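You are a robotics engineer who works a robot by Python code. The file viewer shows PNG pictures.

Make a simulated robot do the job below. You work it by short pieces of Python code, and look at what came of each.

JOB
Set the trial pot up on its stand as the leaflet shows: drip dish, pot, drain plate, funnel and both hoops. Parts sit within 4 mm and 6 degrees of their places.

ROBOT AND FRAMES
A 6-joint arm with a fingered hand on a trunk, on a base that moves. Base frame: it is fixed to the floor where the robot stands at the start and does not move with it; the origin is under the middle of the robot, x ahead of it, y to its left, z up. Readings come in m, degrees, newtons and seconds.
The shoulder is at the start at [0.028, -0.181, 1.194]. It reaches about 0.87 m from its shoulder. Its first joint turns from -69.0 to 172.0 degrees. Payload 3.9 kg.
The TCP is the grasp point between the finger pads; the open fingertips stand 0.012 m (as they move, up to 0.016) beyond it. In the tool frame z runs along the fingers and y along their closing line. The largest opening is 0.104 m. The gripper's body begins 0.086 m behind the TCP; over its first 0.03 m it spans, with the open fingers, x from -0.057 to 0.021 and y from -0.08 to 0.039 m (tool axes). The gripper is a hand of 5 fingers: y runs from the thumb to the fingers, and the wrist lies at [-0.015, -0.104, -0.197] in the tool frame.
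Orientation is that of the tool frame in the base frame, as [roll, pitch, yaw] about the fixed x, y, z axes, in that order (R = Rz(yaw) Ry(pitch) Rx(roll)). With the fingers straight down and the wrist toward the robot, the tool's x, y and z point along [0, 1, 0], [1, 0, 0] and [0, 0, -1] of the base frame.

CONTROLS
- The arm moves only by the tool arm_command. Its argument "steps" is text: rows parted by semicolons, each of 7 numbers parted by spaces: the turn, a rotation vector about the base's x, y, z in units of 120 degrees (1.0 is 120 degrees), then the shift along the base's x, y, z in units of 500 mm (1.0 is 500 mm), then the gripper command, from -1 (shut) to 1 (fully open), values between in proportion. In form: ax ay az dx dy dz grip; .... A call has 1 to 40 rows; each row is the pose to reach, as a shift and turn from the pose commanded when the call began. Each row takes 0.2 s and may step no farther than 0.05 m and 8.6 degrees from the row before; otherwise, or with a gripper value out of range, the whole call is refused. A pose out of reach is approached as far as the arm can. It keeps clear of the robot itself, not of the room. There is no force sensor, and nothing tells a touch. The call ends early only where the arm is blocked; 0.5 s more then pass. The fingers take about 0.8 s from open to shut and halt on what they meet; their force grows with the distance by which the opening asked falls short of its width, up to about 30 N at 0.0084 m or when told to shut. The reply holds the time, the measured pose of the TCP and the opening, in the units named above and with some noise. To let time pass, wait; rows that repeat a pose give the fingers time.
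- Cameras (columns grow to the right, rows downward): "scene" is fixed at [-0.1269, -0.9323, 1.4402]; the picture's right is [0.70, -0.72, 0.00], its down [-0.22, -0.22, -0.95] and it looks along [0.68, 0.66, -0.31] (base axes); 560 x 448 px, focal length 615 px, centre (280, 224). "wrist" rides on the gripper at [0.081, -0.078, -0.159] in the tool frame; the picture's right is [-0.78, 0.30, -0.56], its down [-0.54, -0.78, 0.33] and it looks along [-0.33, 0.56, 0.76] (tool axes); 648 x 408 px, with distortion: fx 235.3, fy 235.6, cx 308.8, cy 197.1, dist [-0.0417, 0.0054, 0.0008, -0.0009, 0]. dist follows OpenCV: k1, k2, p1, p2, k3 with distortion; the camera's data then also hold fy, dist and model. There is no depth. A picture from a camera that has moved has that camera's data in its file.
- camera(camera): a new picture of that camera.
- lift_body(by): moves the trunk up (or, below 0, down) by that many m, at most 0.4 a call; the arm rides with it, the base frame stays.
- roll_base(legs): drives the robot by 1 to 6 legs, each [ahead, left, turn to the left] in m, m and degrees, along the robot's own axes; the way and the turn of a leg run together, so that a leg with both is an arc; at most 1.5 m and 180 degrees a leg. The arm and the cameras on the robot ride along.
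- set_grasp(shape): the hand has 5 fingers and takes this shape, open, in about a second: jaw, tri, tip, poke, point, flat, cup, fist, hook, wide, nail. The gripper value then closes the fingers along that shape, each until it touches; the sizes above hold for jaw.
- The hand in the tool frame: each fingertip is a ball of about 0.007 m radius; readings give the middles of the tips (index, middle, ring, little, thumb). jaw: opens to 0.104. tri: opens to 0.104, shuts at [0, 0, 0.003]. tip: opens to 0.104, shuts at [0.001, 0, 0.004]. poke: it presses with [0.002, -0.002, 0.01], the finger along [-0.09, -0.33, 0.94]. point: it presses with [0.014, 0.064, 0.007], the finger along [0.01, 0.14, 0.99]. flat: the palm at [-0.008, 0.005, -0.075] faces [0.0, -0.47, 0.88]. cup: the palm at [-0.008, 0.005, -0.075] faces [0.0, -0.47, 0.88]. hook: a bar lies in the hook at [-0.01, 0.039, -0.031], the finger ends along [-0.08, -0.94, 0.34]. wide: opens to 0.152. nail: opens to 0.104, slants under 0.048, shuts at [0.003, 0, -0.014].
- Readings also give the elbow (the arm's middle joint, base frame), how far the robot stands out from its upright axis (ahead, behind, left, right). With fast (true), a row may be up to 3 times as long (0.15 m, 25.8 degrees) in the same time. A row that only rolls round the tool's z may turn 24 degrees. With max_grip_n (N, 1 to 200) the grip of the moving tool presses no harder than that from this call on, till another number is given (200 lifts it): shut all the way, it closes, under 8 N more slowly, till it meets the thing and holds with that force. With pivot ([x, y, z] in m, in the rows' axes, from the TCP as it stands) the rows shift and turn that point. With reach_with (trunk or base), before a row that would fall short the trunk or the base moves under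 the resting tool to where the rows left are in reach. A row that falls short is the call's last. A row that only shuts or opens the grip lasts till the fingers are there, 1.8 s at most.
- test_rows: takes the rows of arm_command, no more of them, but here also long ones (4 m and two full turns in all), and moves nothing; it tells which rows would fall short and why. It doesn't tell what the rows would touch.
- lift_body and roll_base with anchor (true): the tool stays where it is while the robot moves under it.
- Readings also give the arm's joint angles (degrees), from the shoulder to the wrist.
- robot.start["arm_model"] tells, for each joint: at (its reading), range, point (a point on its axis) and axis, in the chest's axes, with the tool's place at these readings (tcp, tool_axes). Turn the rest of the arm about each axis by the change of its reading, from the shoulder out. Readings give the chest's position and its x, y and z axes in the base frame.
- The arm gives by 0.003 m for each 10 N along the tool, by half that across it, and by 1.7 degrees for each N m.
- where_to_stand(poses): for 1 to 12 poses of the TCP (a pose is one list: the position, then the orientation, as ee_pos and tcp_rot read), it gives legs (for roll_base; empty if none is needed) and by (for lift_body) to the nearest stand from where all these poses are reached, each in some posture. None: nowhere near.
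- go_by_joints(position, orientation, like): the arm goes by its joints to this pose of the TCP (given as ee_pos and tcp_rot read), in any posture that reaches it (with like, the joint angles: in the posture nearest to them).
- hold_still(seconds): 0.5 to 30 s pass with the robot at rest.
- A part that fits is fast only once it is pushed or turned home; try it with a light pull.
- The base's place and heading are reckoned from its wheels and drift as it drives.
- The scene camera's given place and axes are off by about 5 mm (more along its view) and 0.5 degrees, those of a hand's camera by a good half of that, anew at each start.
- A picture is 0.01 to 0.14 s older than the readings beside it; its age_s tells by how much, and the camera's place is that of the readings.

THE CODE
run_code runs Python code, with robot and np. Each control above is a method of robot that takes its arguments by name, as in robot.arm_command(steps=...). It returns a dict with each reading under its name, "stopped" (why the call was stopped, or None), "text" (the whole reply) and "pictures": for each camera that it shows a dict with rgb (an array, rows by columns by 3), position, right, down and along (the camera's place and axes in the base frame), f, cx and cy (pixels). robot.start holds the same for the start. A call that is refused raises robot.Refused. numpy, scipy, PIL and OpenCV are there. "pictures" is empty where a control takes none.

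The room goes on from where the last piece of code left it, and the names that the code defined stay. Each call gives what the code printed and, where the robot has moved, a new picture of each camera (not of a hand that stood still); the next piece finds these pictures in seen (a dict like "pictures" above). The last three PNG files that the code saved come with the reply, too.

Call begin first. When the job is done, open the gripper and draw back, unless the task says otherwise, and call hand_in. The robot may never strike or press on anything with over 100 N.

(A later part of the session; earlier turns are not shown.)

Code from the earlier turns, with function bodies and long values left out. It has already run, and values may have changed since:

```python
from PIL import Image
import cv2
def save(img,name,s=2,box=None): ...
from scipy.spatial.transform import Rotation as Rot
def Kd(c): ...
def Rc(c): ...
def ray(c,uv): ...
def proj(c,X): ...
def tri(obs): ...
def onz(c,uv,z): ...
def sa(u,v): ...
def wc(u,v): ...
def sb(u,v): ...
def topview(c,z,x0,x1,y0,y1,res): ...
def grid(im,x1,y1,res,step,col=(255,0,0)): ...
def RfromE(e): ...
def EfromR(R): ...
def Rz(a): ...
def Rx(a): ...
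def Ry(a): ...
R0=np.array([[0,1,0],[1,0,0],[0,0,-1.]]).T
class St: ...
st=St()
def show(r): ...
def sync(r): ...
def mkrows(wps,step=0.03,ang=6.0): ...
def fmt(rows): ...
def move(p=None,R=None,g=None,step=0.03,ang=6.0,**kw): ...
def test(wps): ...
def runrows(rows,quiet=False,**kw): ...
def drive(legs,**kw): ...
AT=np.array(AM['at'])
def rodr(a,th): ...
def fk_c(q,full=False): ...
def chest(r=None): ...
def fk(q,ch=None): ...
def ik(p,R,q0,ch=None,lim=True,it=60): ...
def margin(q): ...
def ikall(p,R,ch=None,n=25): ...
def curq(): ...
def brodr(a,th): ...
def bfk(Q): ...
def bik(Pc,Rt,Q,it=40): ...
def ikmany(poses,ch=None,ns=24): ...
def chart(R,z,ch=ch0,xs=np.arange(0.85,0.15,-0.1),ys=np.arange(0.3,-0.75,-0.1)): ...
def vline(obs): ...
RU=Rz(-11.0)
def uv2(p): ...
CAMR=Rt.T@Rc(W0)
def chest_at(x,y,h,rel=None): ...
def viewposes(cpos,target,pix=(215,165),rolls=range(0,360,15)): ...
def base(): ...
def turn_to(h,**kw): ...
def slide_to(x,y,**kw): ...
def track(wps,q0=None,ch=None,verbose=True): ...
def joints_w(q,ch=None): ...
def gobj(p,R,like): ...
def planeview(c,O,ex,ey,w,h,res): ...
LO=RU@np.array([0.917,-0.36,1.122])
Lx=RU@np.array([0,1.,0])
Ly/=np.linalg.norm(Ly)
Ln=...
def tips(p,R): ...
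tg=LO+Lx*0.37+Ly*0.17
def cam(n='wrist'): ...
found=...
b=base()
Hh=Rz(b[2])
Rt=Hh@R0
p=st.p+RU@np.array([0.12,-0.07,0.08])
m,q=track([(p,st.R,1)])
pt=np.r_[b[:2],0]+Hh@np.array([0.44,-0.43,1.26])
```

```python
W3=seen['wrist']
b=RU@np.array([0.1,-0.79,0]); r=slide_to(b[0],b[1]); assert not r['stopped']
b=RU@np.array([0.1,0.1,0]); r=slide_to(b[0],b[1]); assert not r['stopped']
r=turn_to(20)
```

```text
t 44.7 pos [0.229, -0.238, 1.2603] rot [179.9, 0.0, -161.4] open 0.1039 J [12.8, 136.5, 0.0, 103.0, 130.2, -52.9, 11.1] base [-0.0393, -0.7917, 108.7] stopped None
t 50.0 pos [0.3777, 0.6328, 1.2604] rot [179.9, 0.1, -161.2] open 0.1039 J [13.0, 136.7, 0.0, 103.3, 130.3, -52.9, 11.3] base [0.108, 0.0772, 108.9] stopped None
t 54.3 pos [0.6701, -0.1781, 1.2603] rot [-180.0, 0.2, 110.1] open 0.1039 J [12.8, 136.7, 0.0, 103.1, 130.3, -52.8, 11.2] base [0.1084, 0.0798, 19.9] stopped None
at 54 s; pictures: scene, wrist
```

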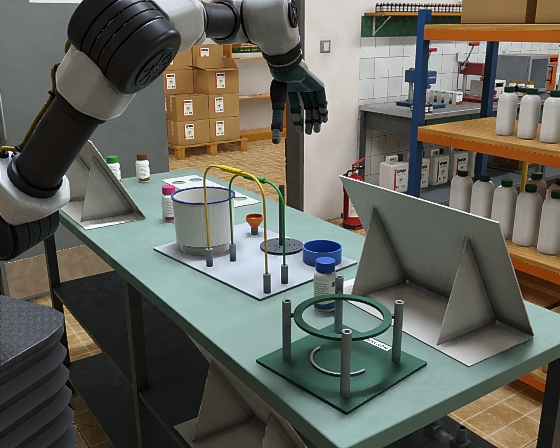

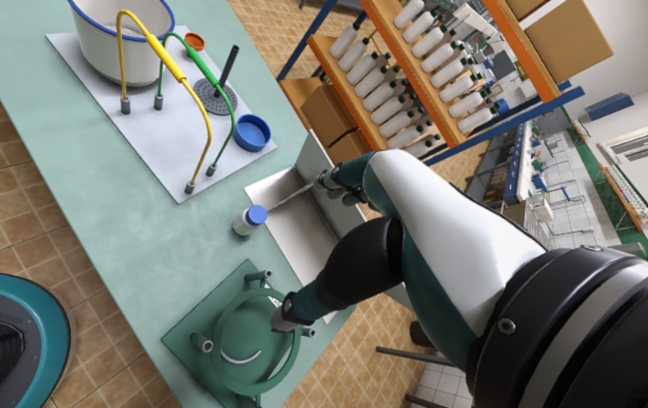

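```python
W4=seen['wrist']
r=turn_to(0)
# hand as spheres (tool frame)
def seg(a,b,ra,rb,n):
    return [np.r_[np.array(a)+(np.array(b)-np.array(a))*s,ra+(rb-ra)*s] for s in np.linspace(0,1,n)]
def hand_spheres(tp=None):
    tp=np.array(st.last['fingertips'] if tp is None else tp); S=[]
    kn=[[0.012,0.025,-0.078],[-0.008,0.027,-0.08],[-0.028,0.025,-0.08],[-0.046,0.018,-0.085]]
    for t,k in zip(tp[:4],kn):
        mid=(t+np.array(k))/2+np.array([0,0.014,0])
        S+=seg(t,mid,0.008,0.011,4)+seg(mid,k,0.011,0.013,4)
        S+=seg(k,[k[0]*0.5-0.008,-0.035,-0.12],0.014,0.025,4)
    S+=seg(tp[4],[0,-0.04,-0.095],0.009,0.02,7)
    S+=seg([-0.015,-0.05,-0.125],[-0.015,-0.104,-0.197],0.043,0.062,4)
    S+=seg([0.02,-0.08,-0.165],[0.085,-0.085,-0.17],0.02,0.03,3)
    return np.array(S)
def robot_spheres(p,R,q=None,ch=None,tp=None):
    H=hand_spheres(tp); S=np.c_[p+H[:,:3]@R.T,H[:,3]]
    if q is not None:
        c,C=ch or chest(); _,_,pts,axs=fk_c(q,True); J=pts@C.T+c; A=axs@C.T
        f=J[3]+A[3]*0.21
        S=np.vstack([S,seg(J[1],J[2],0.07,0.07,6),seg(J[2],J[3],0.07,0.065,3),seg(J[3],f,0.05,0.055,6)])
    return S
def d_box(P,c,Rb,h):
    L=np.abs((P-c)@Rb)-h; return np.linalg.norm(np.maximum(L,0),axis=1)+np.minimum(L.max(1),0)
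def d_cyl(P,c,rad,z0,z1):
    a=np.linalg.norm(P[:,:2]-c[:2],axis=1)-rad; b=np.maximum(z0-P[:,2],P[:,2]-z1)
    return np.hypot(np.maximum(a,0),np.maximum(b,0))+np.minimum(np.maximum(a,b),0)
def d_tube(P,c,r0,r1,z0,z1):
    a=np.abs(np.linalg.norm(P[:,:2]-c[:2],axis=1)-(r0+r1)/2)-(r1-r0)/2; b=np.maximum(z0-P[:,2],P[:,2]-z1)
    return np.hypot(np.maximum(a,0),np.maximum(b,0))+np.minimum(np.maximum(a,b),0)
A=np.array
OBS={}
OBS['bench']=lambda P:d_box(P,RU@A([0.875,0.5,0.425]),RU,A([0.33,0.89,0.425]))
OBS['easel']=lambda P:d_box(P,LO+Lx*0.212+Ly*0.15,np.stack([Lx,Ly,np.cross(Lx,Ly)],1),A([0.215,0.155,0.004]))
OBS['easelback']=lambda P:d_box(P,RU@A([0.96,-0.15,0.95]),RU,A([0.07,0.15,0.1]))
OBS['bottle']=lambda P:d_cyl(P,A([0.808,-0.155]),0.025,0.85,0.968)
OBS['stand']=lambda P:d_cyl(P,A([0.648,-0.333]),0.125,0.85,0.982)
OBS['hoops']=lambda P:d_box(P,A([0.815,0.11,0.98]),np.eye(3),A([0.05,0.13,0.13]))
OBS['pot']=lambda P:d_cyl(P,A([0.857,0.32]),0.08,0.85,1.02)
OBS['plate']=lambda P:d_cyl(P,A([1.018,0.178]),0.02,0.85,1.03)
def clear(S,skip=()):
    return sorted([(round(float((f(S[:,:3])-S[:,3]).min()),3),k) for k,f in OBS.items() if k not in skip])
def check(wps,q0=None,ch=None,skip=(),verbose=True,tp=None):
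    rows=mkrows(wps,0.015,4); q=curq() if q0 is None else q0; mm=999; cc=(9,''); ms=0
    for p,R,g in rows:
        q2,e=ik(p,R,q,ch,lim=False,it=20); mm=min(mm,margin(q2) if e<1e-3 else -99); ms=max(ms,np.abs(q2-q).max()); q=q2
        cc=min(cc,clear(robot_spheres(p,R,q,ch,tp),skip)[0])
    if verbose: print('margin %.0f maxstep %.0f'%(mm,ms),'clear',cc,'end',q.round(0))
    return mm,cc[0],q,ms
def overlay(c,S,name,s=3,box=None):
    im=cv2.resize(c['rgb'],None,fx=s,fy=s,interpolation=cv2.INTER_LANCZOS4)
    uv=proj(c,S[:,:3]); dep=(S[:,:3]-c['position'])@c['along']
    for (u,v),rr,d in zip(uv,S[:,3],dep):
        if d>0.02: cv2.circle(im,(int((u+.5)*s),int((v+.5)*s)),max(1,int(rr*c['f']/d*s)),(255,0,0),1,cv2.LINE_AA)
    if box: im=im[int(box[1]*s):int(box[3]*s),int(box[0]*s):int(box[2]*s)]
    Image.fromarray(im).save(name)
Sx=cam('scene'); overlay(Sx,robot_spheres(st.p,st.R,curq()),'a.png',3,(0,0,450,280))
```

```text
t 56.0 pos [0.5512, -0.3511, 1.2598] rot [-180.0, 0.1, 90.3] open 0.1039 J [12.8, 136.7, 0.0, 103.1, 130.3, -52.8, 11.2] base [0.1102, 0.0775, 0.0] stopped None
at 56 s; pictures: scene, wrist, a.png
```

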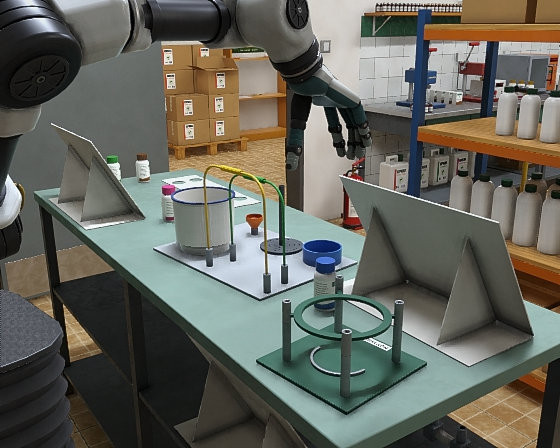

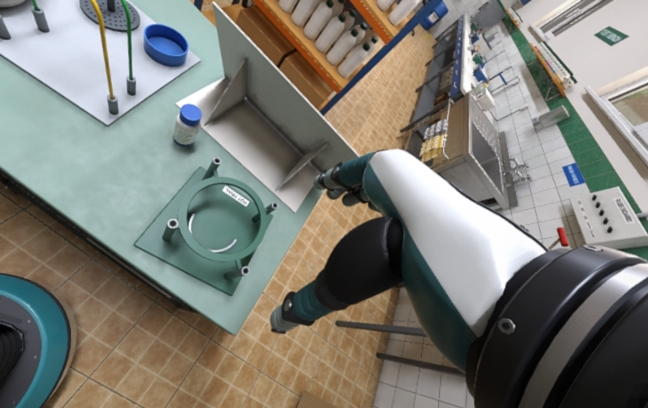

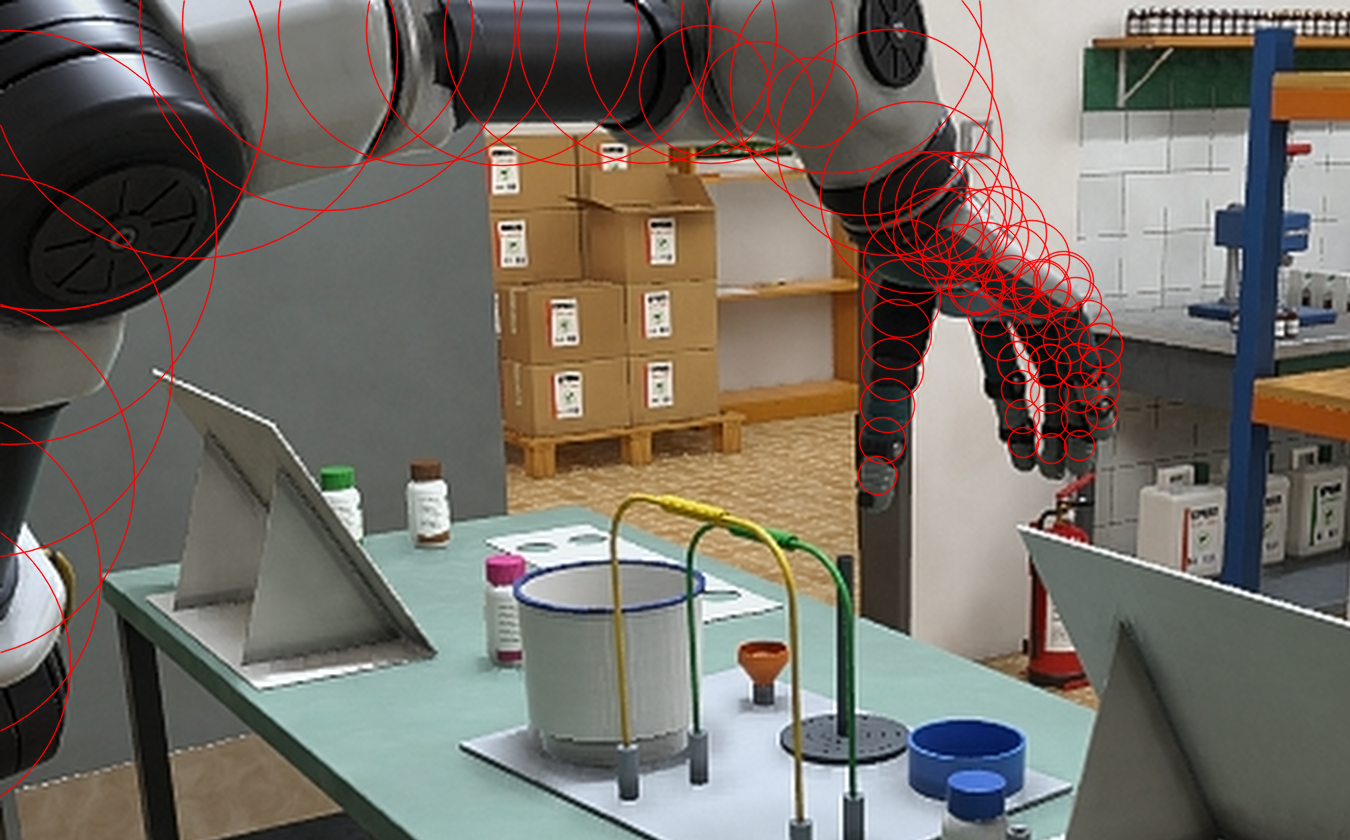

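```python
def findviews(tg,dirs,dist,pix=(190,170),rolls=range(0,360,20),minclear=0.03,minmargin=6,skip=(),q0=None):
    out=[]; q0=curq() if q0 is None else q0
    for az,el in dirs:
        d=Rz(az)@A([-np.cos(np.radians(el)),0,np.sin(np.radians(el))])
        vp=viewposes(tg+d*dist,tg,pix,rolls); c,C=chest()
        Q,e=bik(A([C.T@(p-c) for p,R in vp]),A([C.T@R for p,R in vp]),np.tile(q0,(len(vp),1)))
        for (p,R),q,ee,ro in zip(vp,Q,e,rolls):
            if ee<1e-3 and margin(q)>minmargin:
                cl=clear(robot_spheres(p,R,q),skip)[0]
                if cl[0]>minclear: out.append(dict(p=p,R=R,q=q,cl=cl,az=az,el=el,ro=ro,dq=np.abs(q-q0).max()))
    return out
SC=A([0.648,-0.333,0.95])
V=findviews(SC,[(0,88),(0,65),(-70,60),(70,60),(0,40),(-45,40),(45,40)],0.27,pix=(170,190))
for i,v in enumerate(V):
    if v['dq']<110: print(i,v['az'],v['el'],v['ro'],v['q'].round(0),v['cl'],v['p'].round(2),v['R'][:,2].round(2))
```

```text
0 0 88 260 [-27. 139.   0.  89. 119. -50.  48.] (0.04, 'stand') [ 0.6  -0.43  1.05] [-0.32  0.12 -0.94]
1 0 88 280 [-22. 136.   0.  99. 111. -57.  75.] (0.038, 'stand') [ 0.57 -0.4   1.05] [-0.26  0.23 -0.94]
2 0 88 300 [-19. 138.   0. 105. 113. -63.  98.] (0.037, 'stand') [ 0.55 -0.38  1.05] [-0.16  0.32 -0.94]
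3 0 65 120 [-23. 137.   0.  90. 148. -21. -47.] (0.081, 'stand') [ 0.67 -0.4   1.08] [ 0.2  -0.3  -0.93]
4 0 65 140 [-15. 121.   0. 100.  97. -25.   9.] (0.067, 'stand') [ 0.65 -0.42  1.06] [ 0.12 -0.21 -0.97]
5 0 65 160 [ -5. 104.   0. 106.  74. -43.  35.] (0.052, 'stand') [ 0.62 -0.43  1.05] [ 0.07 -0.09 -0.99]
6 0 40 0 [  8.  84.   0. 134.  69. -54. -88.] (0.034, 'stand') [ 0.61 -0.25  1.07] [ 0.91 -0.2  -0.36]
7 -45 40 0 [-23. 140.   0. 124.  31. -45.  45.] (0.081, 'stand') [ 0.66 -0.3   1.09] [ 0.33 -0.81 -0.49]
8 -45 40 20 [-20. 129.   0. 127.  27. -56.  57.] (0.098, 'stand') [ 0.63 -0.33  1.09] [ 0.25 -0.77 -0.58]
9 -45 40 40 [-17. 118.   0. 131.  22. -68.  68.] (0.083, 'stand') [ 0.61 -0.35  1.09] [ 0.2  -0.7  -0.68]
14 45 40 100 [ 50.  59.   0.  73. 107. -90. -98.] (0.079, 'stand') [ 0.67 -0.38  1.09] [ 0.69  0.2  -0.7 ]
15 45 40 120 [ 52.  57.   0.  65. 103. -88. -85.] (0.053, 'stand') [ 0.68 -0.41  1.07] [ 0.59  0.2  -0.78]
16 45 40 140 [ 52.  57.   0.  60. 100. -83. -71.] (0.031, 'stand') [ 0.68 -0.44  1.05] [ 0.48  0.23 -0.84]
at 56 s; pictures: none, as the robot has not moved
```

```python
def safe_move(p=None,R=None,g=None,skip=(),minclear=0.015,minmargin=1.5,**kw):
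    p=st.p if p is None else A(p,float); R=st.R if R is None else R; g=st.g if g is None else g
    mm,cc,q,ms=check([(p,R,g)],skip=skip,verbose=not kw.get('quiet',False))
    if mm<minmargin or cc<minclear or ms>30: raise RuntimeError('path refused: margin %.0f clear %.3f step %.0f'%(mm,cc,ms))
    r=move(p,R,g,**kw)
    if st.fail: raise RuntimeError('move failed')
    return r
VIEWS={}
def snap(name,wait=0.5):
    r=robot.hold_still(seconds=wait); st.last=r
    c=cam(); c['ee']=A(r['ee_pos']); c['Rt']=RfromE(r['tcp_rot']); c['base']=A(r['robot x, y, heading']); c['cmd']=(st.p.copy(),st.R.copy()); VIEWS[name]=c; return c
def sheet(names,name='a.png',s=1.3,cols=2):
    ims=[cv2.resize(VIEWS[n]['rgb'],None,fx=s,fy=s,interpolation=cv2.INTER_LANCZOS4) for n in names]
    while len(ims)%cols: ims.append(ims[0]*0)
    Image.fromarray(np.vstack([np.hstack(ims[i:i+cols]) for i in range(0,len(ims),cols)])).save(name)
snap('s_top')
for i in [3,4,5,1,2,0,8,9]:
    try:
        safe_move(V[i]['p'],V[i]['R']); snap('s%d'%i)
    except RuntimeError as e: print(i,e)
sheet([n for n in VIEWS if n!='s_top'])
```

```text
margin 10 maxstep 9 clear (0.081, 'stand') end [-23. 137.   0.  90. 148. -21. -47.]
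t 59.1 pos [0.6746, -0.4013, 1.0747] rot [178.8, 20.7, 120.7] open 0.1039 J [-22.4, 136.7, 0.0, 91.0, 146.4, -20.7, -45.1] base [0.1102, 0.0775, 0.1] stopped None
margin 14 maxstep 14 clear (0.067, 'stand') end [-14. 120.   0. 101.  95. -26.   9.]
t 60.9 pos [0.6475, -0.4233, 1.0634] rot [175.8, 13.2, 101.7] open 0.1039 J [-13.9, 120.1, 0.0, 101.5, 94.1, -26.5, 10.7] base [0.1102, 0.0775, 0.1] stopped None
margin 30 maxstep 6 clear (0.052, 'stand') end [ -4. 103.   0. 106.  74. -44.  35.]
t 63.4 pos [0.6169, -0.4329, 1.0506] rot [175.5, 4.6, 83.9] open 0.1039 J [-3.3, 103.7, 0.0, 106.8, 74.0, -44.4, 34.9] base [0.1102, 0.0775, 0.1] stopped None
margin 11 maxstep 5 clear (0.038, 'stand') end [-21. 136.   0.  99. 111. -57.  76.]
t 66.4 pos [0.5726, -0.4037, 1.0488] rot [-160.6, 5.3, 33.2] open 0.1039 J [-20.8, 136.0, 0.0, 99.8, 110.4, -57.5, 76.0] base [0.1102, 0.0775, 0.1] stopped None
margin 10 maxstep 5 clear (0.037, 'stand') end [-19. 137.   0. 105. 112. -63.  98.]
t 68.4 pos [0.552, -0.3765, 1.0501] rot [-160.0, 5.1, 13.5] open 0.1039 J [-18.3, 137.8, 0.0, 105.8, 112.4, -62.9, 98.8] base [0.1102, 0.0775, 0.1] stopped None
margin 8 maxstep 6 clear (0.037, 'stand') end [-27. 139.   0.  90. 118. -50.  48.]
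t 70.8 pos [0.6009, -0.4265, 1.0515] rot [-161.0, 5.8, 53.3] open 0.1039 J [-26.3, 138.7, 0.0, 90.4, 118.1, -50.0, 48.3] base [0.1102, 0.0775, 0.1] stopped None
margin 8 maxstep 5 clear (0.043, 'stand') end [-19. 129.   0. 127.  26. -56.  57.]
t 74.6 pos [0.6331, -0.3281, 1.0938] rot [-179.7, 54.3, 108.5] open 0.1039 J [-19.1, 129.6, 0.0, 127.6, 26.7, -56.5, 56.9] base [0.1102, 0.0775, 0.1] stopped None
margin 13 maxstep 3 clear (0.083, 'stand') end [-17. 117.   0. 131.  22. -68.  68.]
t 76.6 pos [0.6043, -0.3485, 1.089] rot [162.3, 44.1, 81.9] open 0.1039 J [-16.4, 118.0, 0.0, 131.4, 22.7, -68.4, 68.0] base [0.1102, 0.0775, 0.1] stopped None
at 77 s; pictures: scene, wrist
```

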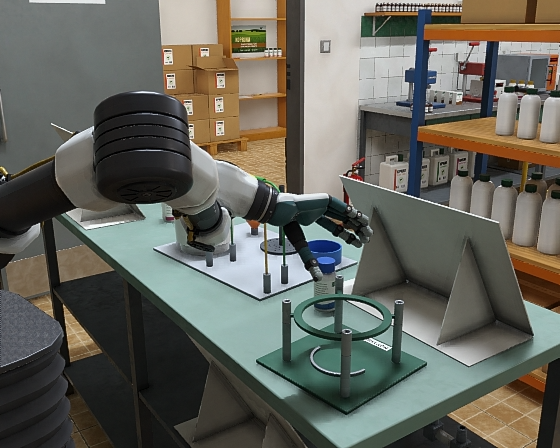

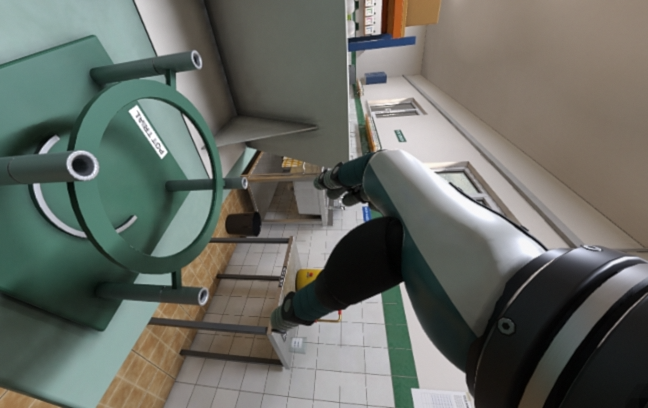

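```python
POST=A([[0.563,-0.409,0.978],[0.713,-0.412,0.978],[0.734,-0.262,0.978],[0.583,-0.261,0.978]])
names=list(VIEWS); print(names)
def marked(n,pts,s=2,box=(0,0,340,408)):
    c=VIEWS[n]; im=cv2.resize(c['rgb'],None,fx=s,fy=s,interpolation=cv2.INTER_LANCZOS4)
    for u,v in proj(c,pts): cv2.circle(im,(int((u+.5)*s),int((v+.5)*s)),2,(255,0,0),-1)
    return im[int(box[1]*s):int(box[3]*s),int(box[0]*s):int(box[2]*s)]
for k,f in enumerate(['a.png','b.png','c.png']):
    Image.fromarray(np.hstack([marked(n,POST,1.6) for n in names[3*k:3*k+3]])).save(f)
```

```text
['s_top', 's3', 's4', 's5', 's1', 's2', 's0', 's8', 's9']
at 77 s; pictures: a.png, b.png, c.png
```

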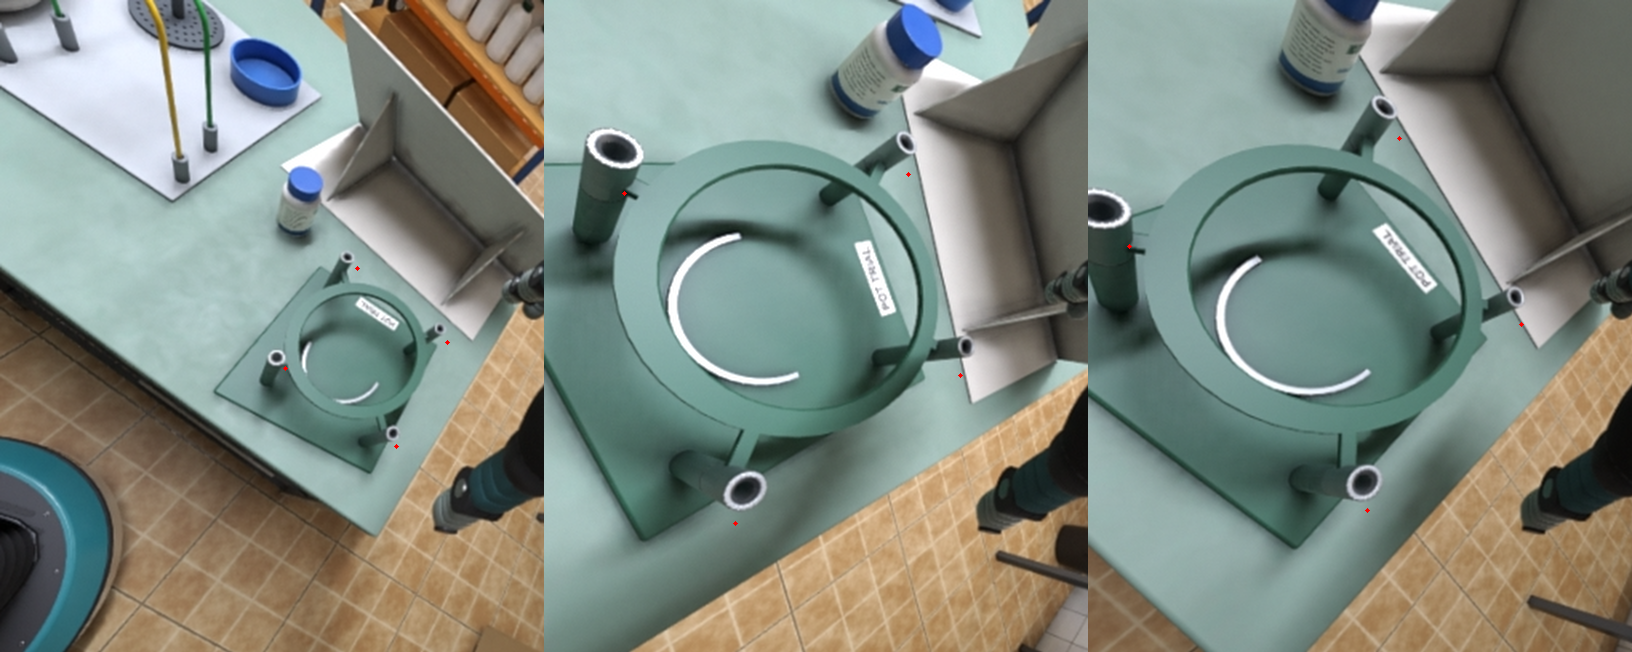

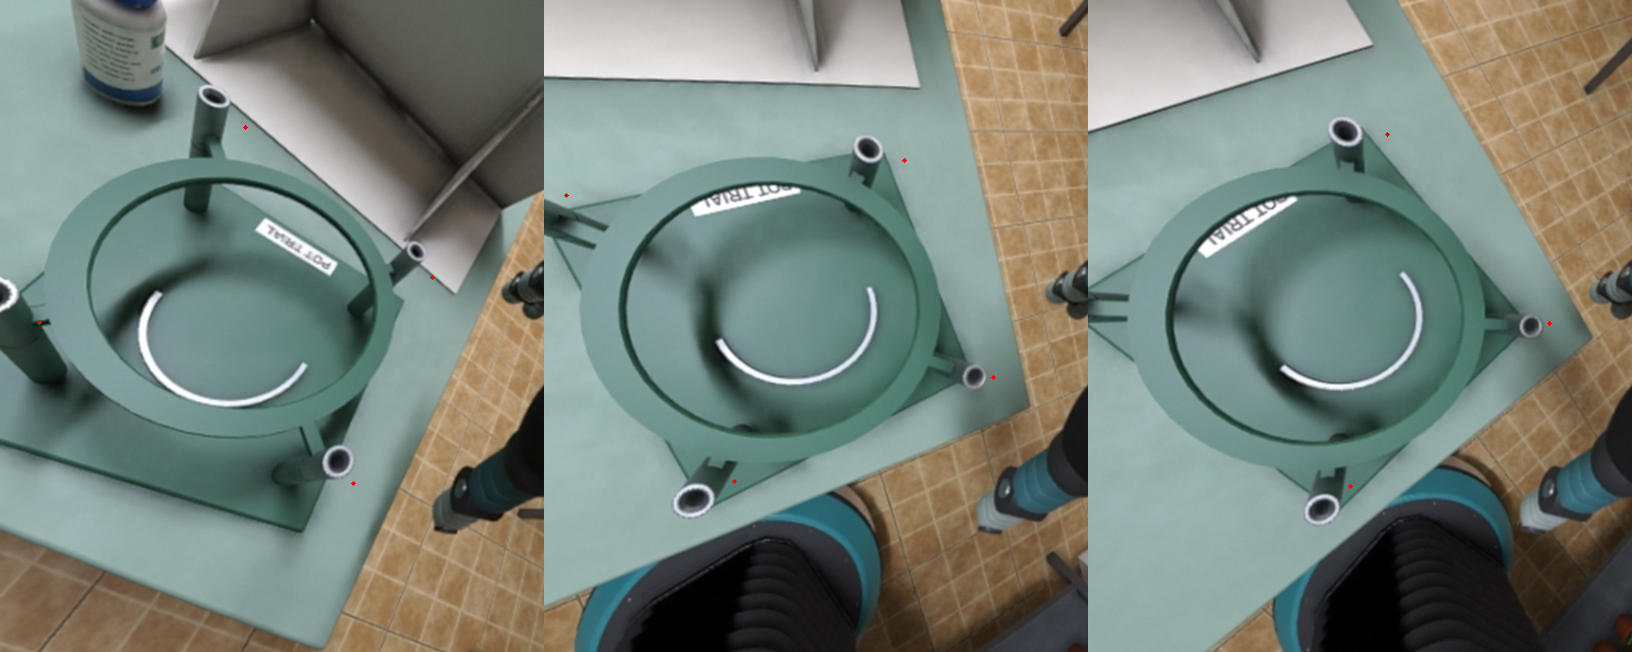

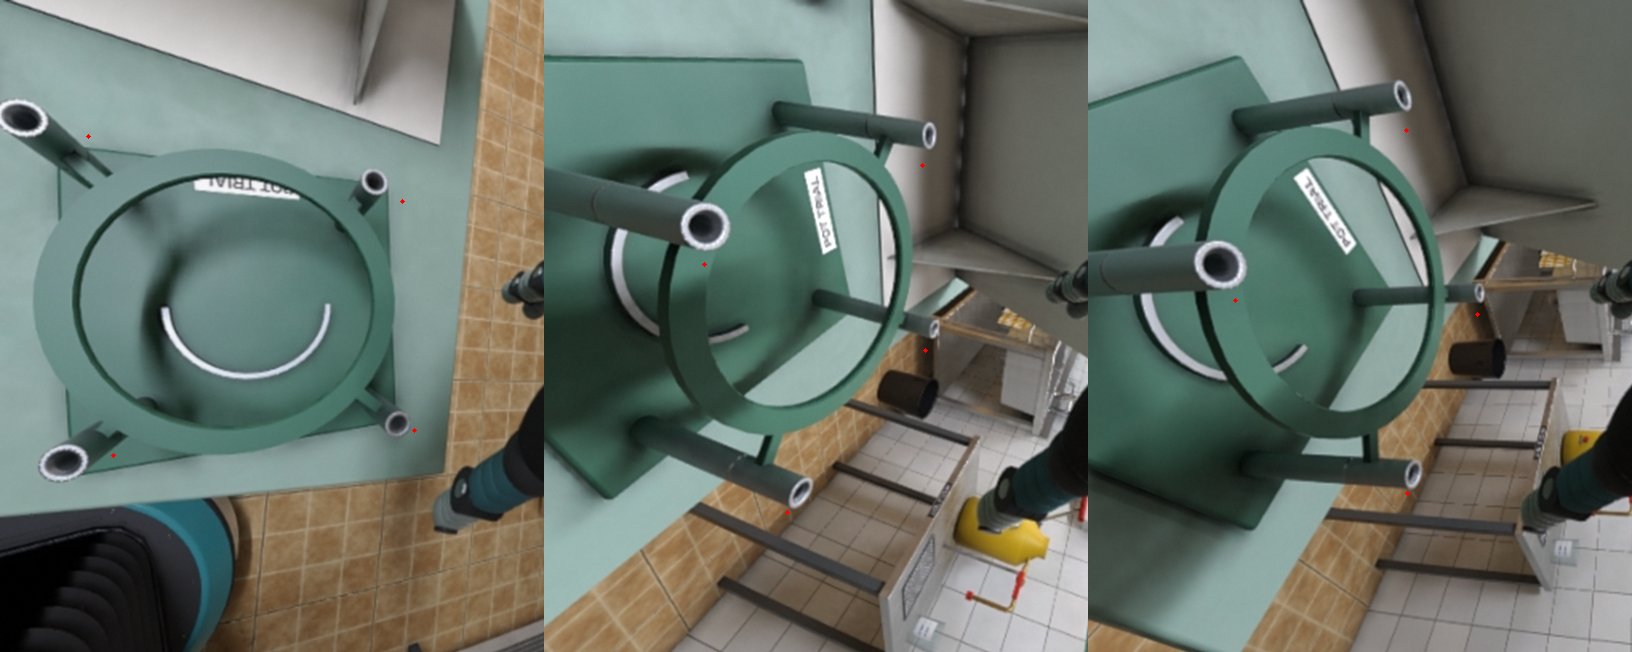

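```python
from scipy.optimize import least_squares
from scipy.ndimage import map_coordinates, gaussian_filter, gaussian_filter1d
picks={'s_top':{0:(393,433),1:(439,329),2:(346,258),3:(277,358)},
's3':{0:(744,489),1:(965,346),2:(905,143),3:(615,148)},'s4':{0:(1364,482),1:(1515,297),2:(1383,107),3:(1106,209)},
's5':{0:(337,461),1:(415,251),2:(213,97)},'s1':{0:(973,376),1:(868,149),3:(693,500)},'s2':{0:(1530,326),1:(1345,131),3:(1322,509)},
's0':{0:(397,423),1:(374,182),2:(23,118),3:(63,463)},'s8':{0:(800,491),1:(934,328),2:(929,134),3:(705,227)},'s9':{0:(1413,473),1:(1479,293),2:(1402,96),3:(1220,265)}}
picks={n:{k:A([(u%544+.5)/1.6-.5,(v+.5)/1.6-.5]) for k,(u,v) in d.items()} for n,d in picks.items()}
for k in range(4):
    X,e=tri([(VIEWS[n],d[k]) for n,d in picks.items() if k in d]); POST[k]=X; print(k,X.round(4),np.array(e).tolist())
def samp(img,uv): return map_coordinates(img,[uv[:,1],uv[:,0]],order=1,mode='nearest')
def circ(cn,rad,n=48,a0=0,a1=360):
    a=np.radians(np.linspace(a0,a1,n,endpoint=(a1-a0)<360)); return np.c_[cn[0]+rad*np.cos(a),cn[1]+rad*np.sin(a),np.full(n,cn[2])]
def fit_annulus(c,uv0,z,rr=0.0063):
    g=gaussian_filter(c['rgb'].astype(float).min(2),0.5)
    X0=onz(c,uv0,z); best=None
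    def sc(d):
        cn=X0+A([d[0],d[1],0])
        return -(samp(g,proj(c,circ(cn,rr,32))).mean()*1.0+0.5*samp(g,proj(c,circ(cn,rr+0.0008,32))).mean()-0.5*samp(g,proj(c,circ(cn,rr+0.003,32))).mean()-0.7*samp(g,proj(c,circ(cn,rr-0.0028,32))).mean())
    from scipy.optimize import minimize
    o=minimize(lambda d:sc(d/1000),[0,0],method='Nelder-Mead',options=dict(xatol=0.01,fatol=0.01,initial_simplex=[[0,0],[.6,0],[0,.6]]))
    return proj(c,X0+np.r_[o.x/1000,0])[0],o.x,-o.fun
c=VIEWS['s8']; X=onz(c,picks['s8'][3],POST[3,2]); g=c['rgb'].astype(float).min(2)
print([(round(rr*1000,1),int(samp(g,proj(c,circ(X,rr))).mean())) for rr in np.arange(0.002,0.011,0.0005)])
for n in VIEWS:
    c=VIEWS[n]; print(n,(c['Rt'].T@(c['position']-c['ee'])).round(4),np.degrees(Rot.from_matrix(c['Rt'].T@Rc(c)@CAMR.T).as_rotvec()).round(2),(c['ee']-c['cmd'][0]).round(4))
```

```text
0 [ 0.5715 -0.3963  0.9838] [[-0.8, 0.7], [1.2, -0.2], [0.4, -1.6], [2.3, -1.5], [1.1, 0.1], [1.0, 1.1], [-0.2, 0.2], [0.1, -0.4], [-1.2, -0.9]]
1 [ 0.7218 -0.393   0.9836] [[0.3, -0.3], [-0.4, 0.3], [0.3, -0.8], [1.7, 0.3], [0.5, 0.1], [0.8, 2.3], [-0.4, 0.2], [-0.1, 0.1], [-0.5, -0.8]]
2 [ 0.735  -0.2429  0.9841] [[-0.3, -1.1], [-0.5, 0.3], [0.5, -0.8], [1.9, 0.5], [-0.4, 2.4], [-0.4, 1.1], [-0.7, -0.0]]
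3 [ 0.5857 -0.2467  0.9842] [[-1.7, -0.5], [2.0, 2.6], [-2.2, -1.8], [1.8, -0.8], [1.0, 0.6], [1.7, -1.2], [1.4, 0.4], [1.1, -0.6]]
[(np.float64(2.0), 28), (np.float64(2.5), 32), (np.float64(3.0), 38), (np.float64(3.5), 43), (np.float64(4.0), 47), (np.float64(4.5), 52), (np.float64(5.0), 72), (np.float64(5.5), 121), (np.float64(6.0), 175), (np.float64(6.5), 204), (np.float64(7.0), 209), (np.float64(7.5), 186), (np.float64(8.0), 141), (np.float64(8.5), 103), (np.float64(9.0), 85), (np.float64(9.5), 79), (np.float64(10.0), 76), (np.float64(10.5), 75)]
s_top [ 0.0794 -0.0788 -0.1589] [-0.09 -0.06 -0.07] [-0.0002 -0.0001  0.0001]
s3 [ 0.0798 -0.0789 -0.1609] [0.02 0.03 0.25] [ 0.0017  0.0007 -0.0005]
s4 [ 0.079  -0.0783 -0.1592] [ 0.11 -0.03  0.05] [-0.001   0.0002 -0.0013]
s5 [ 0.08   -0.0801 -0.1585] [ 0.11 -0.06  0.07] [0.0006 0.001  0.0013]
s1 [ 0.0801 -0.0785 -0.1601] [ 0.04 -0.01  0.11] [ 0.0007  0.001  -0.0019]
s2 [ 0.0816 -0.078  -0.1592] [0.03 0.07 0.15] [ 0.0002 -0.0007  0.0003]
s0 [ 0.0807 -0.0778 -0.1596] [ 0.04 -0.07  0.09] [ 0.0001 -0.0012 -0.0003]
s8 [ 0.0804 -0.079  -0.1594] [0.01 0.02 0.06] [ 0.0001  0.0001 -0.0004]
s9 [ 0.0808 -0.0789 -0.159 ] [ 0.13 -0.06  0.04] [-0.0007  0.0001  0.0012]
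at 77 s; pictures: none, as the robot has not moved
```

```python
P2={}
for n,d in picks.items():
    P2[n]={}
    for k,uv in d.items():
        u,dx,s=fit_annulus(VIEWS[n],uv,0.984,0.0064); P2[n][k]=u
CAMP0=np.mean([c['Rt'].T@(c['position']-c['ee']) for c in VIEWS.values()],0)
CAMR0=Rot.from_matrix([c['Rt'].T@Rc(c) for c in VIEWS.values()]).mean().as_matrix()
def withpose(c,pos,R):
    d=dict(c); d['position']=pos; d['right'],d['down'],d['along']=R.T; return d
def corrected(c,x,src='given'):
    if src=='given': p,R=c['position'],Rc(c)
    elif src=='cmd': p,R=c['cmd'][0]+c['cmd'][1]@CAMP0,c['cmd'][1]@CAMR0
    else: p,R=c['ee']+c['Rt']@CAMP0,c['Rt']@CAMR0
    return withpose(c,p+R@x[:3],R@Rot.from_rotvec(x[3:6]).as_matrix())
def ba(src,usemount=True):
    def res(x):
        X=x[6:].reshape(-1,3); out=[]
        for n,d in P2.items():
            c=corrected(VIEWS[n],x[:6],src); ks=list(d); out.append((proj(c,X[ks])-A([d[k] for k in ks])).ravel())
        w=1 if usemount else 1e4
        return np.r_[np.concatenate(out),w*x[:3]/0.003*0.5,w*x[3:6]/0.005*0.5]
    o=least_squares(res,np.r_[np.zeros(6),POST.ravel()],x_scale=0.001)
    print(src,usemount,'rms',np.sqrt(np.mean(o.fun[:-6]**2)).round(2),'mount',(o.x[:3]*1000).round(1),np.degrees(o.x[3:6]).round(2)); return o
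for src in ['given','cmd','ee']:
    ba(src,False); o=ba(src); print(o.x[6:].reshape(-1,3).round(4))
```

```text
given False rms 0.76 mount [ 0. -0.  0.] [0. 0. 0.]
given True rms 0.67 mount [-1.  -0.3  3.3] [-0.19 -0.04  0.18]
[[ 0.5722 -0.3958  0.9841]
 [ 0.7213 -0.3932  0.9838]
 [ 0.7356 -0.2449  0.9842]
 [ 0.5869 -0.2476  0.9843]]
cmd False rms 0.89 mount [ 0. -0.  0.] [0. 0. 0.]
cmd True rms 0.75 mount [-1.3  0.8  3. ] [-0.12  0.1   0.53]
[[ 0.5714 -0.395   0.9855]
 [ 0.7195 -0.3933  0.9857]
 [ 0.7353 -0.2456  0.9861]
 [ 0.5867 -0.2474  0.9859]]
ee False rms 0.69 mount [0. 0. 0.] [-0.  0. -0.]
ee True rms 0.6 mount [-1.4  0.7  2.7] [-0.09  0.1   0.28]
[[ 0.5716 -0.395   0.9857]
 [ 0.7196 -0.3923  0.9858]
 [ 0.7344 -0.2449  0.9857]
 [ 0.586  -0.2476  0.9855]]
at 77 s; pictures: none, as the robot has not moved
```

```python
rs=[robot.hold_still(seconds=0.5) for i in range(6)]; cs=[cam() for i in range(6)]
print(np.std([r['ee_pos'] for r in rs],0),np.std([r['tcp_rot'] for r in rs],0),np.std([c['position'] for c in cs],0),np.std([c['along'] for c in cs],0))
print(np.mean([r['ee_pos'] for r in rs],0)-st.p, np.std([r['joint angles'] for r in rs],0))
print('img noise',np.std(cs[0]['rgb'].astype(float)-cs[1]['rgb']))
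MOUNT=o.x[:6].copy(); POST=o.x[6:].reshape(-1,3).copy()
def cc(c):
    if 'ee' in c:
        p=(c['position']+c['ee']+c['Rt']@CAMP0)/2; R=Rot.from_matrix([Rc(c),c['Rt']@CAMR0]).mean().as_matrix()
    else: p,R=c['position'],Rc(c)
    d=withpose(c,p+R@MOUNT[:3],R@Rot.from_rotvec(MOUNT[3:]).as_matrix()); return d
CV={n:cc(c) for n,c in VIEWS.items()}
SC=POST.mean(0); print(SC,np.linalg.norm(POST[0]-POST[2]),np.linalg.norm(POST[1]-POST[3]))
def draw(c,curves,s=3,box=None,pts=None):
    im=cv2.resize(c['rgb'],None,fx=s,fy=s,interpolation=cv2.INTER_LANCZOS4)
    for cu in curves:
        for u,v in proj(c,cu):
            if abs(u)<2000 and abs(v)<2000: cv2.circle(im,(int((u+.5)*s*16-8),int((v+.5)*s*16-8)),16,(255,0,0),-1,cv2.LINE_AA,4)
    if box is not None: im=im[max(0,int(box[1]*s)):int(box[3]*s),max(0,int(box[0]*s)):int(box[2]*s)]
    return im
def png(im,n='a.png'): Image.fromarray(im).save(n)
cur=[circ([*SC[:2],0.966],0.066,90),circ([*SC[:2],0.966],0.081,90),circ([*SC[:2],0.862],0.052,60)]
png(np.hstack([draw(CV[n],cur,3,(0,20,280,340)) for n in ['s0','s8']]))
```

```text
[0.00000000e+00 0.00000000e+00 4.71404521e-05] [0. 0. 0.] [0.00000000e+00 2.77555756e-17 0.00000000e+00] [0. 0. 0.]
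[-7.07968790e-04  6.10567014e-05  1.16736206e-03] [3.55271368e-15 0.00000000e+00 0.00000000e+00 0.00000000e+00
 0.00000000e+00 0.00000000e+00 1.42108547e-14]
img noise 1.365421420768942
[ 0.65289658 -0.3199397   0.98566114] 0.2214158356061975 0.19699626328472528
at 80 s; pictures: scene, wrist, a.png
```

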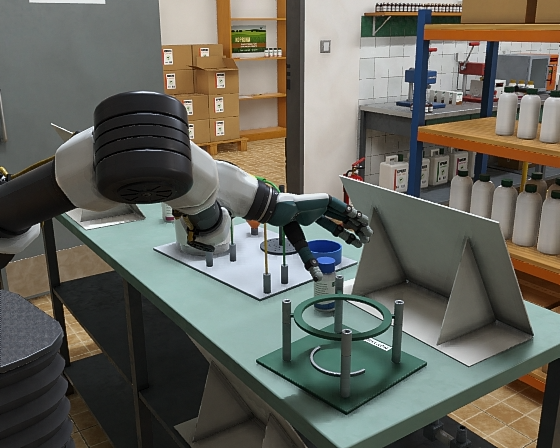

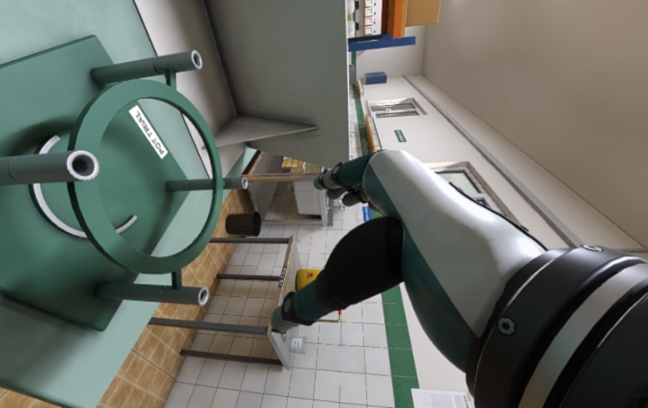

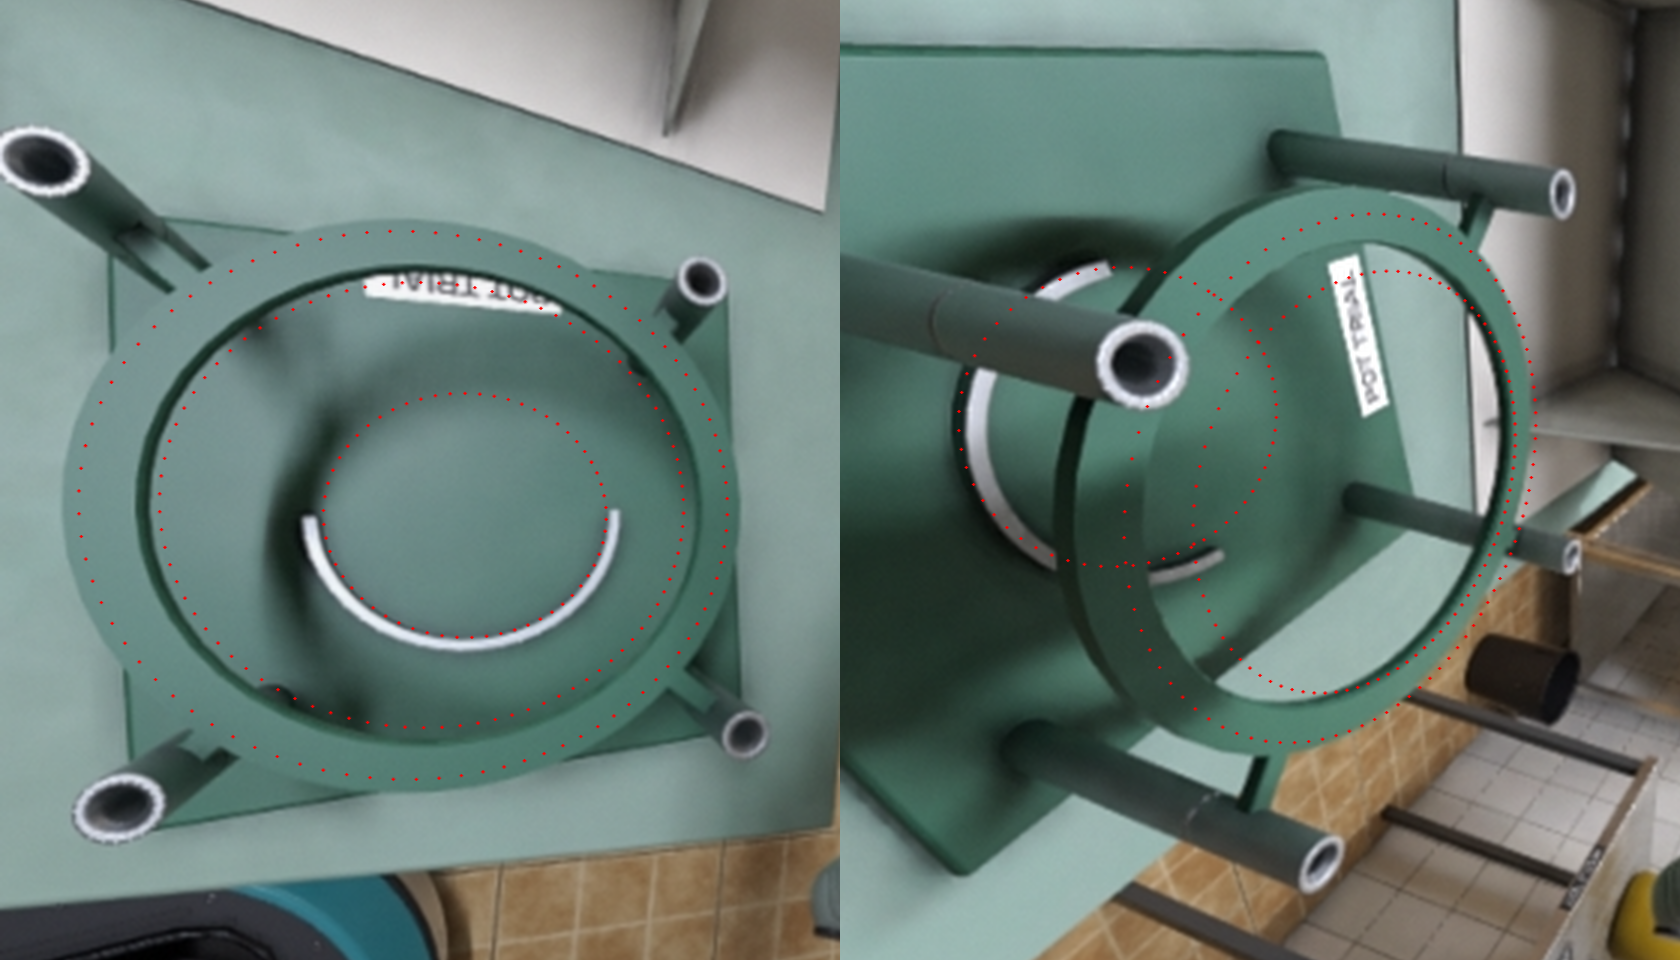

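```python
def pk(u,v,s=3,ox=0,oy=0,pan=0): return A([(u-pan+.5)/s-.5+ox,(v+.5)/s-.5+oy])
def fitcirc(obs,x0,fix={}):
    def full(x):
        x=x.copy()
        for k,v in fix.items(): x[k]=v
        return x
    def res(x):
        y=full(x); out=[]
        for c,uv in obs:
            X=onz(c,uv,y[2]); d=X[:2]-y[:2]; Y=np.r_[y[:2]+d/np.linalg.norm(d)*y[3],y[2]]
            t=np.r_[-d[1],d[0],0]/np.linalg.norm(d)
            pp=proj(c,[Y,Y+t*1e-4]); tt=pp[1]-pp[0]; tt/=np.linalg.norm(tt)
            out.append(tt[0]*(uv[1]-pp[0][1])-tt[1]*(uv[0]-pp[0][0]))
        return np.r_[out,(x-A(x0))*1.0]
    o=least_squares(res,A(x0,float),x_scale=0.001,loss='soft_l1'); return full(o.x),np.sqrt(np.mean(o.fun[:-4]**2))
def edgepts(c,X,win=2.5,pol=None,minstr=6,chan=None,mask=None):
    img=gaussian_filter(c['rgb'].astype(float),(0.5,0.5,0)); uv=proj(c,X)
    t=np.gradient(uv,axis=0); t/=np.linalg.norm(t,axis=1,keepdims=True); n=np.c_[t[:,1],-t[:,0]]
    ss=np.arange(-win,win+.01,0.1); out=[]
    for p,nn in zip(uv,n):
        if not(3<p[0]<img.shape[1]-4 and 3<p[1]<img.shape[0]-4): continue
        L=p+ss[:,None]*nn; prof=np.stack([map_coordinates(img[...,k],[L[:,1],L[:,0]],order=1) for k in range(3)],1)
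        g=gaussian_filter1d(prof,5,axis=0,order=1)*10
        m=np.linalg.norm(g,axis=1) if chan is None else g@A(chan)*(pol or 1)
        if chan is not None and pol is None: m=np.abs(m)
        i=m.argmax()
        if 2<i<len(ss)-3 and m[i]>minstr: out.append(L[i])
    return out
a=lambda u,v:(CV['s0'],pk(u,v,3,0,20)); b=lambda u,v:(CV['s8'],pk(u,v,3,0,20,840))
print('inner',fitcirc([a(137,510),a(400,263),a(700,500),a(430,745),b(1143,500),b(1350,243),b(1515,430),b(1280,706)],[*SC[:2],0.96,0.07]))
print('outer',fitcirc([a(63,500),a(400,219),a(739,500),a(420,791),b(1075,510),b(1350,187),b(1535,420)],[*SC[:2],0.96,0.085]))
print('outer bottom',fitcirc([b(1055,520),b(1068,440)],[*SC[:2],0.95,0.087],{0:SC[0],1:SC[1],3:0.087}))
print('arc in',fitcirc([a(318,520),a(465,637),a(610,512),b(988,430),b(1105,275),b(1220,549)],[*SC[:2],0.865,0.052]))
print('arc out',fitcirc([a(303,520),a(465,650),a(620,512),b(966,430),b(1102,262),b(1224,560)],[*SC[:2],0.865,0.056]))
print('arc out bottom',fitcirc([b(952,430)],[*SC[:2],0.86,0.057],{0:SC[0],1:SC[1],3:0.057}))
print('ends',onz(*a(310,518),0.868),onz(*a(615,510),0.868))
print('seam',tri([b(1447,178),(CV['s9'],pk(1338,105,1.6,pan=1088))]))
q=lambda n,u,v:(CV[n],pk(u%544,v,1.6))
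print('plate c0',tri([q('s3',645,538),q('s4',1296,546),q('s5',303,529),q('s8',610,497),q('s9',1251,527)]))
print('plate c2',tri([q('s8',803,61),q('s9',1241,58),q('s0',60,147)]))
print('easel c',tri([q('s3',972,401),q('s4',1538,346),q('s5',455,292),q('s1',919,87),q('s2',1373,45),q('s0',440,143)]))
print('bench c',tri([q('s5',325,645),q('s1',1030,408),q('s2',1591,338),q('s0',445,471),q('s_top',377,535)]))
```

```text
inner (array([ 0.6535534 , -0.32030533,  0.95955123,  0.07302233]), np.float64(0.5429498098563331))
outer (array([ 0.65320989, -0.32036869,  0.96002269,  0.08673844]), np.float64(0.6225326954461401))
outer bottom (array([ 0.65289658, -0.3199397 ,  0.95616412,  0.087     ]), np.float64(0.6914544419452494))
arc in (array([ 0.65481691, -0.32045934,  0.87135432,  0.05252703]), np.float64(0.206641574696119))
arc out (array([ 0.65346217, -0.32040946,  0.87248029,  0.05670257]), np.float64(0.1314380716624686))
arc out bottom (array([ 0.65289658, -0.3199397 ,  0.86877431,  0.057     ]), np.float64(1.0592397798552168e-05))
ends [ 0.655235   -0.26512333  0.868     ] [ 0.65109884 -0.37527489  0.868     ]
seam (array([ 0.53503393, -0.19554368,  1.097664  ]), [array([5.5, 2.6]), array([-6.5, -1. ])])
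plate c0 (array([ 0.53967951, -0.42499948,  0.86353515]), [array([-0.6,  0.2]), array([ 0.3, -0.5]), array([0.1, 0.4]), array([ 0. , -0.2]), array([ 0.2, -0.2])])
plate c2 (array([ 0.76680159, -0.21504928,  0.86647802]), [array([-0.2,  0.9]), array([-0.4, -0.1]), array([-1.3, -0.7])])
easel c (array([ 0.80467985, -0.4892272 ,  0.86557017]), [array([0.1, 0.5]), array([0.8, 0.1]), array([0.6, 0.5]), array([-0.1, -0.4]), array([-1.1,  0.1]), array([-1.5,  0.7])])
bench c (array([ 0.4752217 , -0.46944235,  0.86191248]), [array([ 0. , -0.2]), array([ 0.4, -1.1]), array([ 1. , -0.1]), array([-1.3,  0.5]), array([-0.3, -0.1])])
at 80 s; pictures: none, as the robot has not moved
```

```python
SC=A([0.6532,-0.3202,0.866])
Told=(Rz(2.0),A([0.648,-0.335,0]),A([0.653,-0.320,0.01]))
def o2n(p): return Told[0]@(A(p,float)-Told[1])+Told[2]
RUn=Told[0]@RU
LOn=o2n(LO);Lxn=Told[0]@Lx;Lyn=Told[0]@Ly
OBS['bench']=lambda P:d_box(P,o2n(RU@A([0.875,0.5,0.425])),RUn,A([0.33,0.89,0.426]))
OBS['easel']=lambda P:d_box(P,LOn+Lxn*0.212+Lyn*0.15,np.stack([Lxn,Lyn,np.cross(Lxn,Lyn)],1),A([0.215,0.155,0.004]))
OBS['easelback']=lambda P:d_box(P,o2n(RU@A([0.96,-0.15,0.95])),RUn,A([0.07,0.15,0.1]))
OBS['bottle']=lambda P:d_cyl(P,o2n([0.808,-0.155,0]),0.025,0.85,0.975)
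OBS['stand']=lambda P:d_cyl(P,SC,0.12,0.85,0.987)
OBS['hoops']=lambda P:d_box(P,o2n([0.815,0.11,0.98]),np.eye(3),A([0.05,0.13,0.14]))
OBS['pot']=lambda P:d_cyl(P,o2n([0.857,0.32,0]),0.085,0.85,1.03)
OBS['plate']=lambda P:d_cyl(P,o2n([1.018,0.178,0]),0.02,0.85,1.04)
def snap(name,wait=0.5):
    r=robot.hold_still(seconds=wait); st.last=r
    c=cam(); c['ee']=A(r['ee_pos']); c['Rt']=RfromE(r['tcp_rot']); c['base']=A(r['robot x, y, heading']); c['cmd']=(st.p.copy(),st.R.copy()); c['tips']=A(r['fingertips']); VIEWS[name]=c; CV[name]=cc(c); return CV[name]
safe_move(st.p+A([0,0,0.1]))
for p,R in [([0.72,-0.25,1.22],Rz(15)@Ry(-25)@R0),([0.75,-0.1,1.25],Rz(30)@Ry(-35)@R0),([0.75,-0.02,1.27],Rz(45)@Ry(-35)@R0)]:
    print([q.round(0) for q in ikmany([(p,R)],None,40)[0]]); check([(p,R,1)])
```

```text
margin 13 maxstep 3 clear (0.092, 'stand') end [ -2. 126.   0. 130.  41. -63.  59.]
t 82.0 pos [0.6054, -0.3482, 1.1877] rot [162.5, 44.1, 81.9] open 0.1039 J [-1.9, 127.1, 0.0, 130.0, 41.1, -62.3, 59.5] base [0.1102, 0.0775, 0.1] stopped None
[array([ 65.,  29.,   0., 100.,  43., -97.,  -0.]), array([-16., 134.,   0.,  94.,  11.,  12., 117.]), array([  67.,   41.,    0.,   81., -126.,   86.,  166.])]
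margin -99 maxstep 19 clear (0.138, 'easel') end [-13. 140.   0. 105.  79.   3.  56.]
[array([ 68.,  11.,   0., 100.,  39., -93.,  -6.]), array([  69.,   24.,    0.,   82., -127.,   81.,  161.])]
margin -99 maxstep 98 clear (0.148, 'hoops') end [-20. 164.   0. 104. 106.  29.  44.]
[array([ 74.,   4.,   0.,  92.,  46., -95., -13.]), array([  75.,   15.,    0.,   72., -123.,   84.,  152.])]
margin -99 maxstep 79 clear (0.115, 'hoops') end [-24. 169.   0.  96.  90.  42.  59.]
at 82 s; pictures: scene, wrist
```

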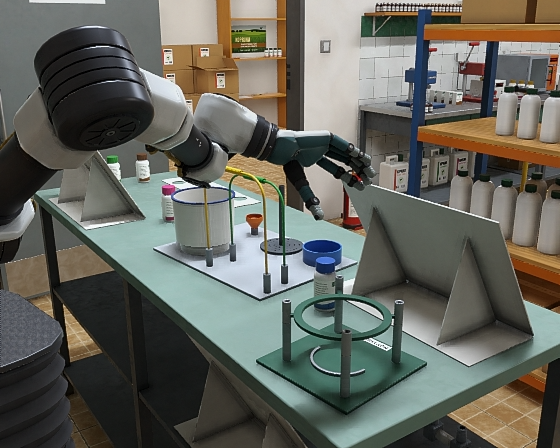

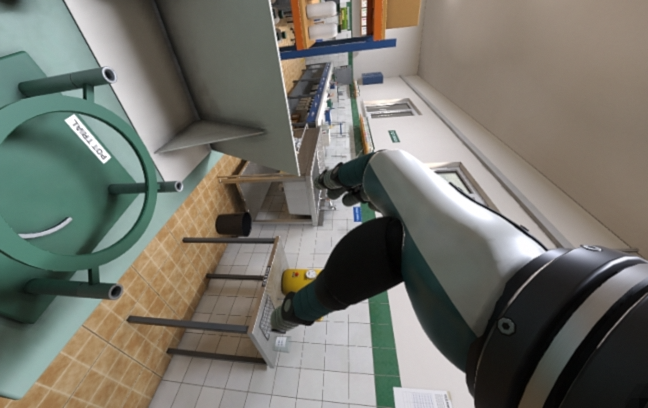

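```python
pH=A([0.48,-0.48,1.2]); RH=Rz(-35)@R0
print([q.round(0) for q in ikmany([(pH,RH)],None,40)[0]])
r=safe_move(pH,RH)
def crop_around(c,X,half,s=4):
    u,v=proj(c,X)[0]; b=(int(u-half),int(v-half),int(u+half),int(v+half))
    return np.array(Image.fromarray(c['rgb']).crop(b).resize((int(2*half*s),)*2,Image.LANCZOS))
SH={}
def grip(g,n=None,**kw):
    return runrows([(st.p,st.R,g)]*(n or 1),**kw)
ims=[]
for shp in ['jaw','tri','tip']:
    r=robot.set_grasp(shape=shp); st.last=r; st.g=1; row=[]
    for g in [1,-0.4,-1]:
        r=grip(g,quiet=True); c=cam('scene'); SH[shp,g]=(r,c); print(shp,g,r['opening'],r['fingertips'])
        row.append(crop_around(c,st.p+A([0,0,0.06]),80,3))
    png(np.hstack(row),{'jaw':'a','tri':'b','tip':'c'}[shp]+'.png')
```

```text
[]
margin -99 maxstep 12 clear (0.179, 'stand') end [  42.   89.    0.  111.   75. -106.   48.]
Traceback (most recent call last):
  File "code36", line 4, in <module>
    r=safe_move(pH,RH)
  File "code29", line 5, in safe_move
    if mm<minmargin or cc<minclear or ms>30: raise RuntimeError('path refused: margin %.0f clear %.3f step %.0f'%(mm,cc,ms))
                                             ^^^^^^^^^^^^^^^^^^^^^^^^^^^^^^^^^^^^^^^^^^^^^^^^^^^^^^^^^^^^^^^^^^^^^^^^^^^^^^^
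RuntimeError: path refused: margin -99 clear 0.179 step 12
at 82 s; pictures: none, as the robot has not moved
```

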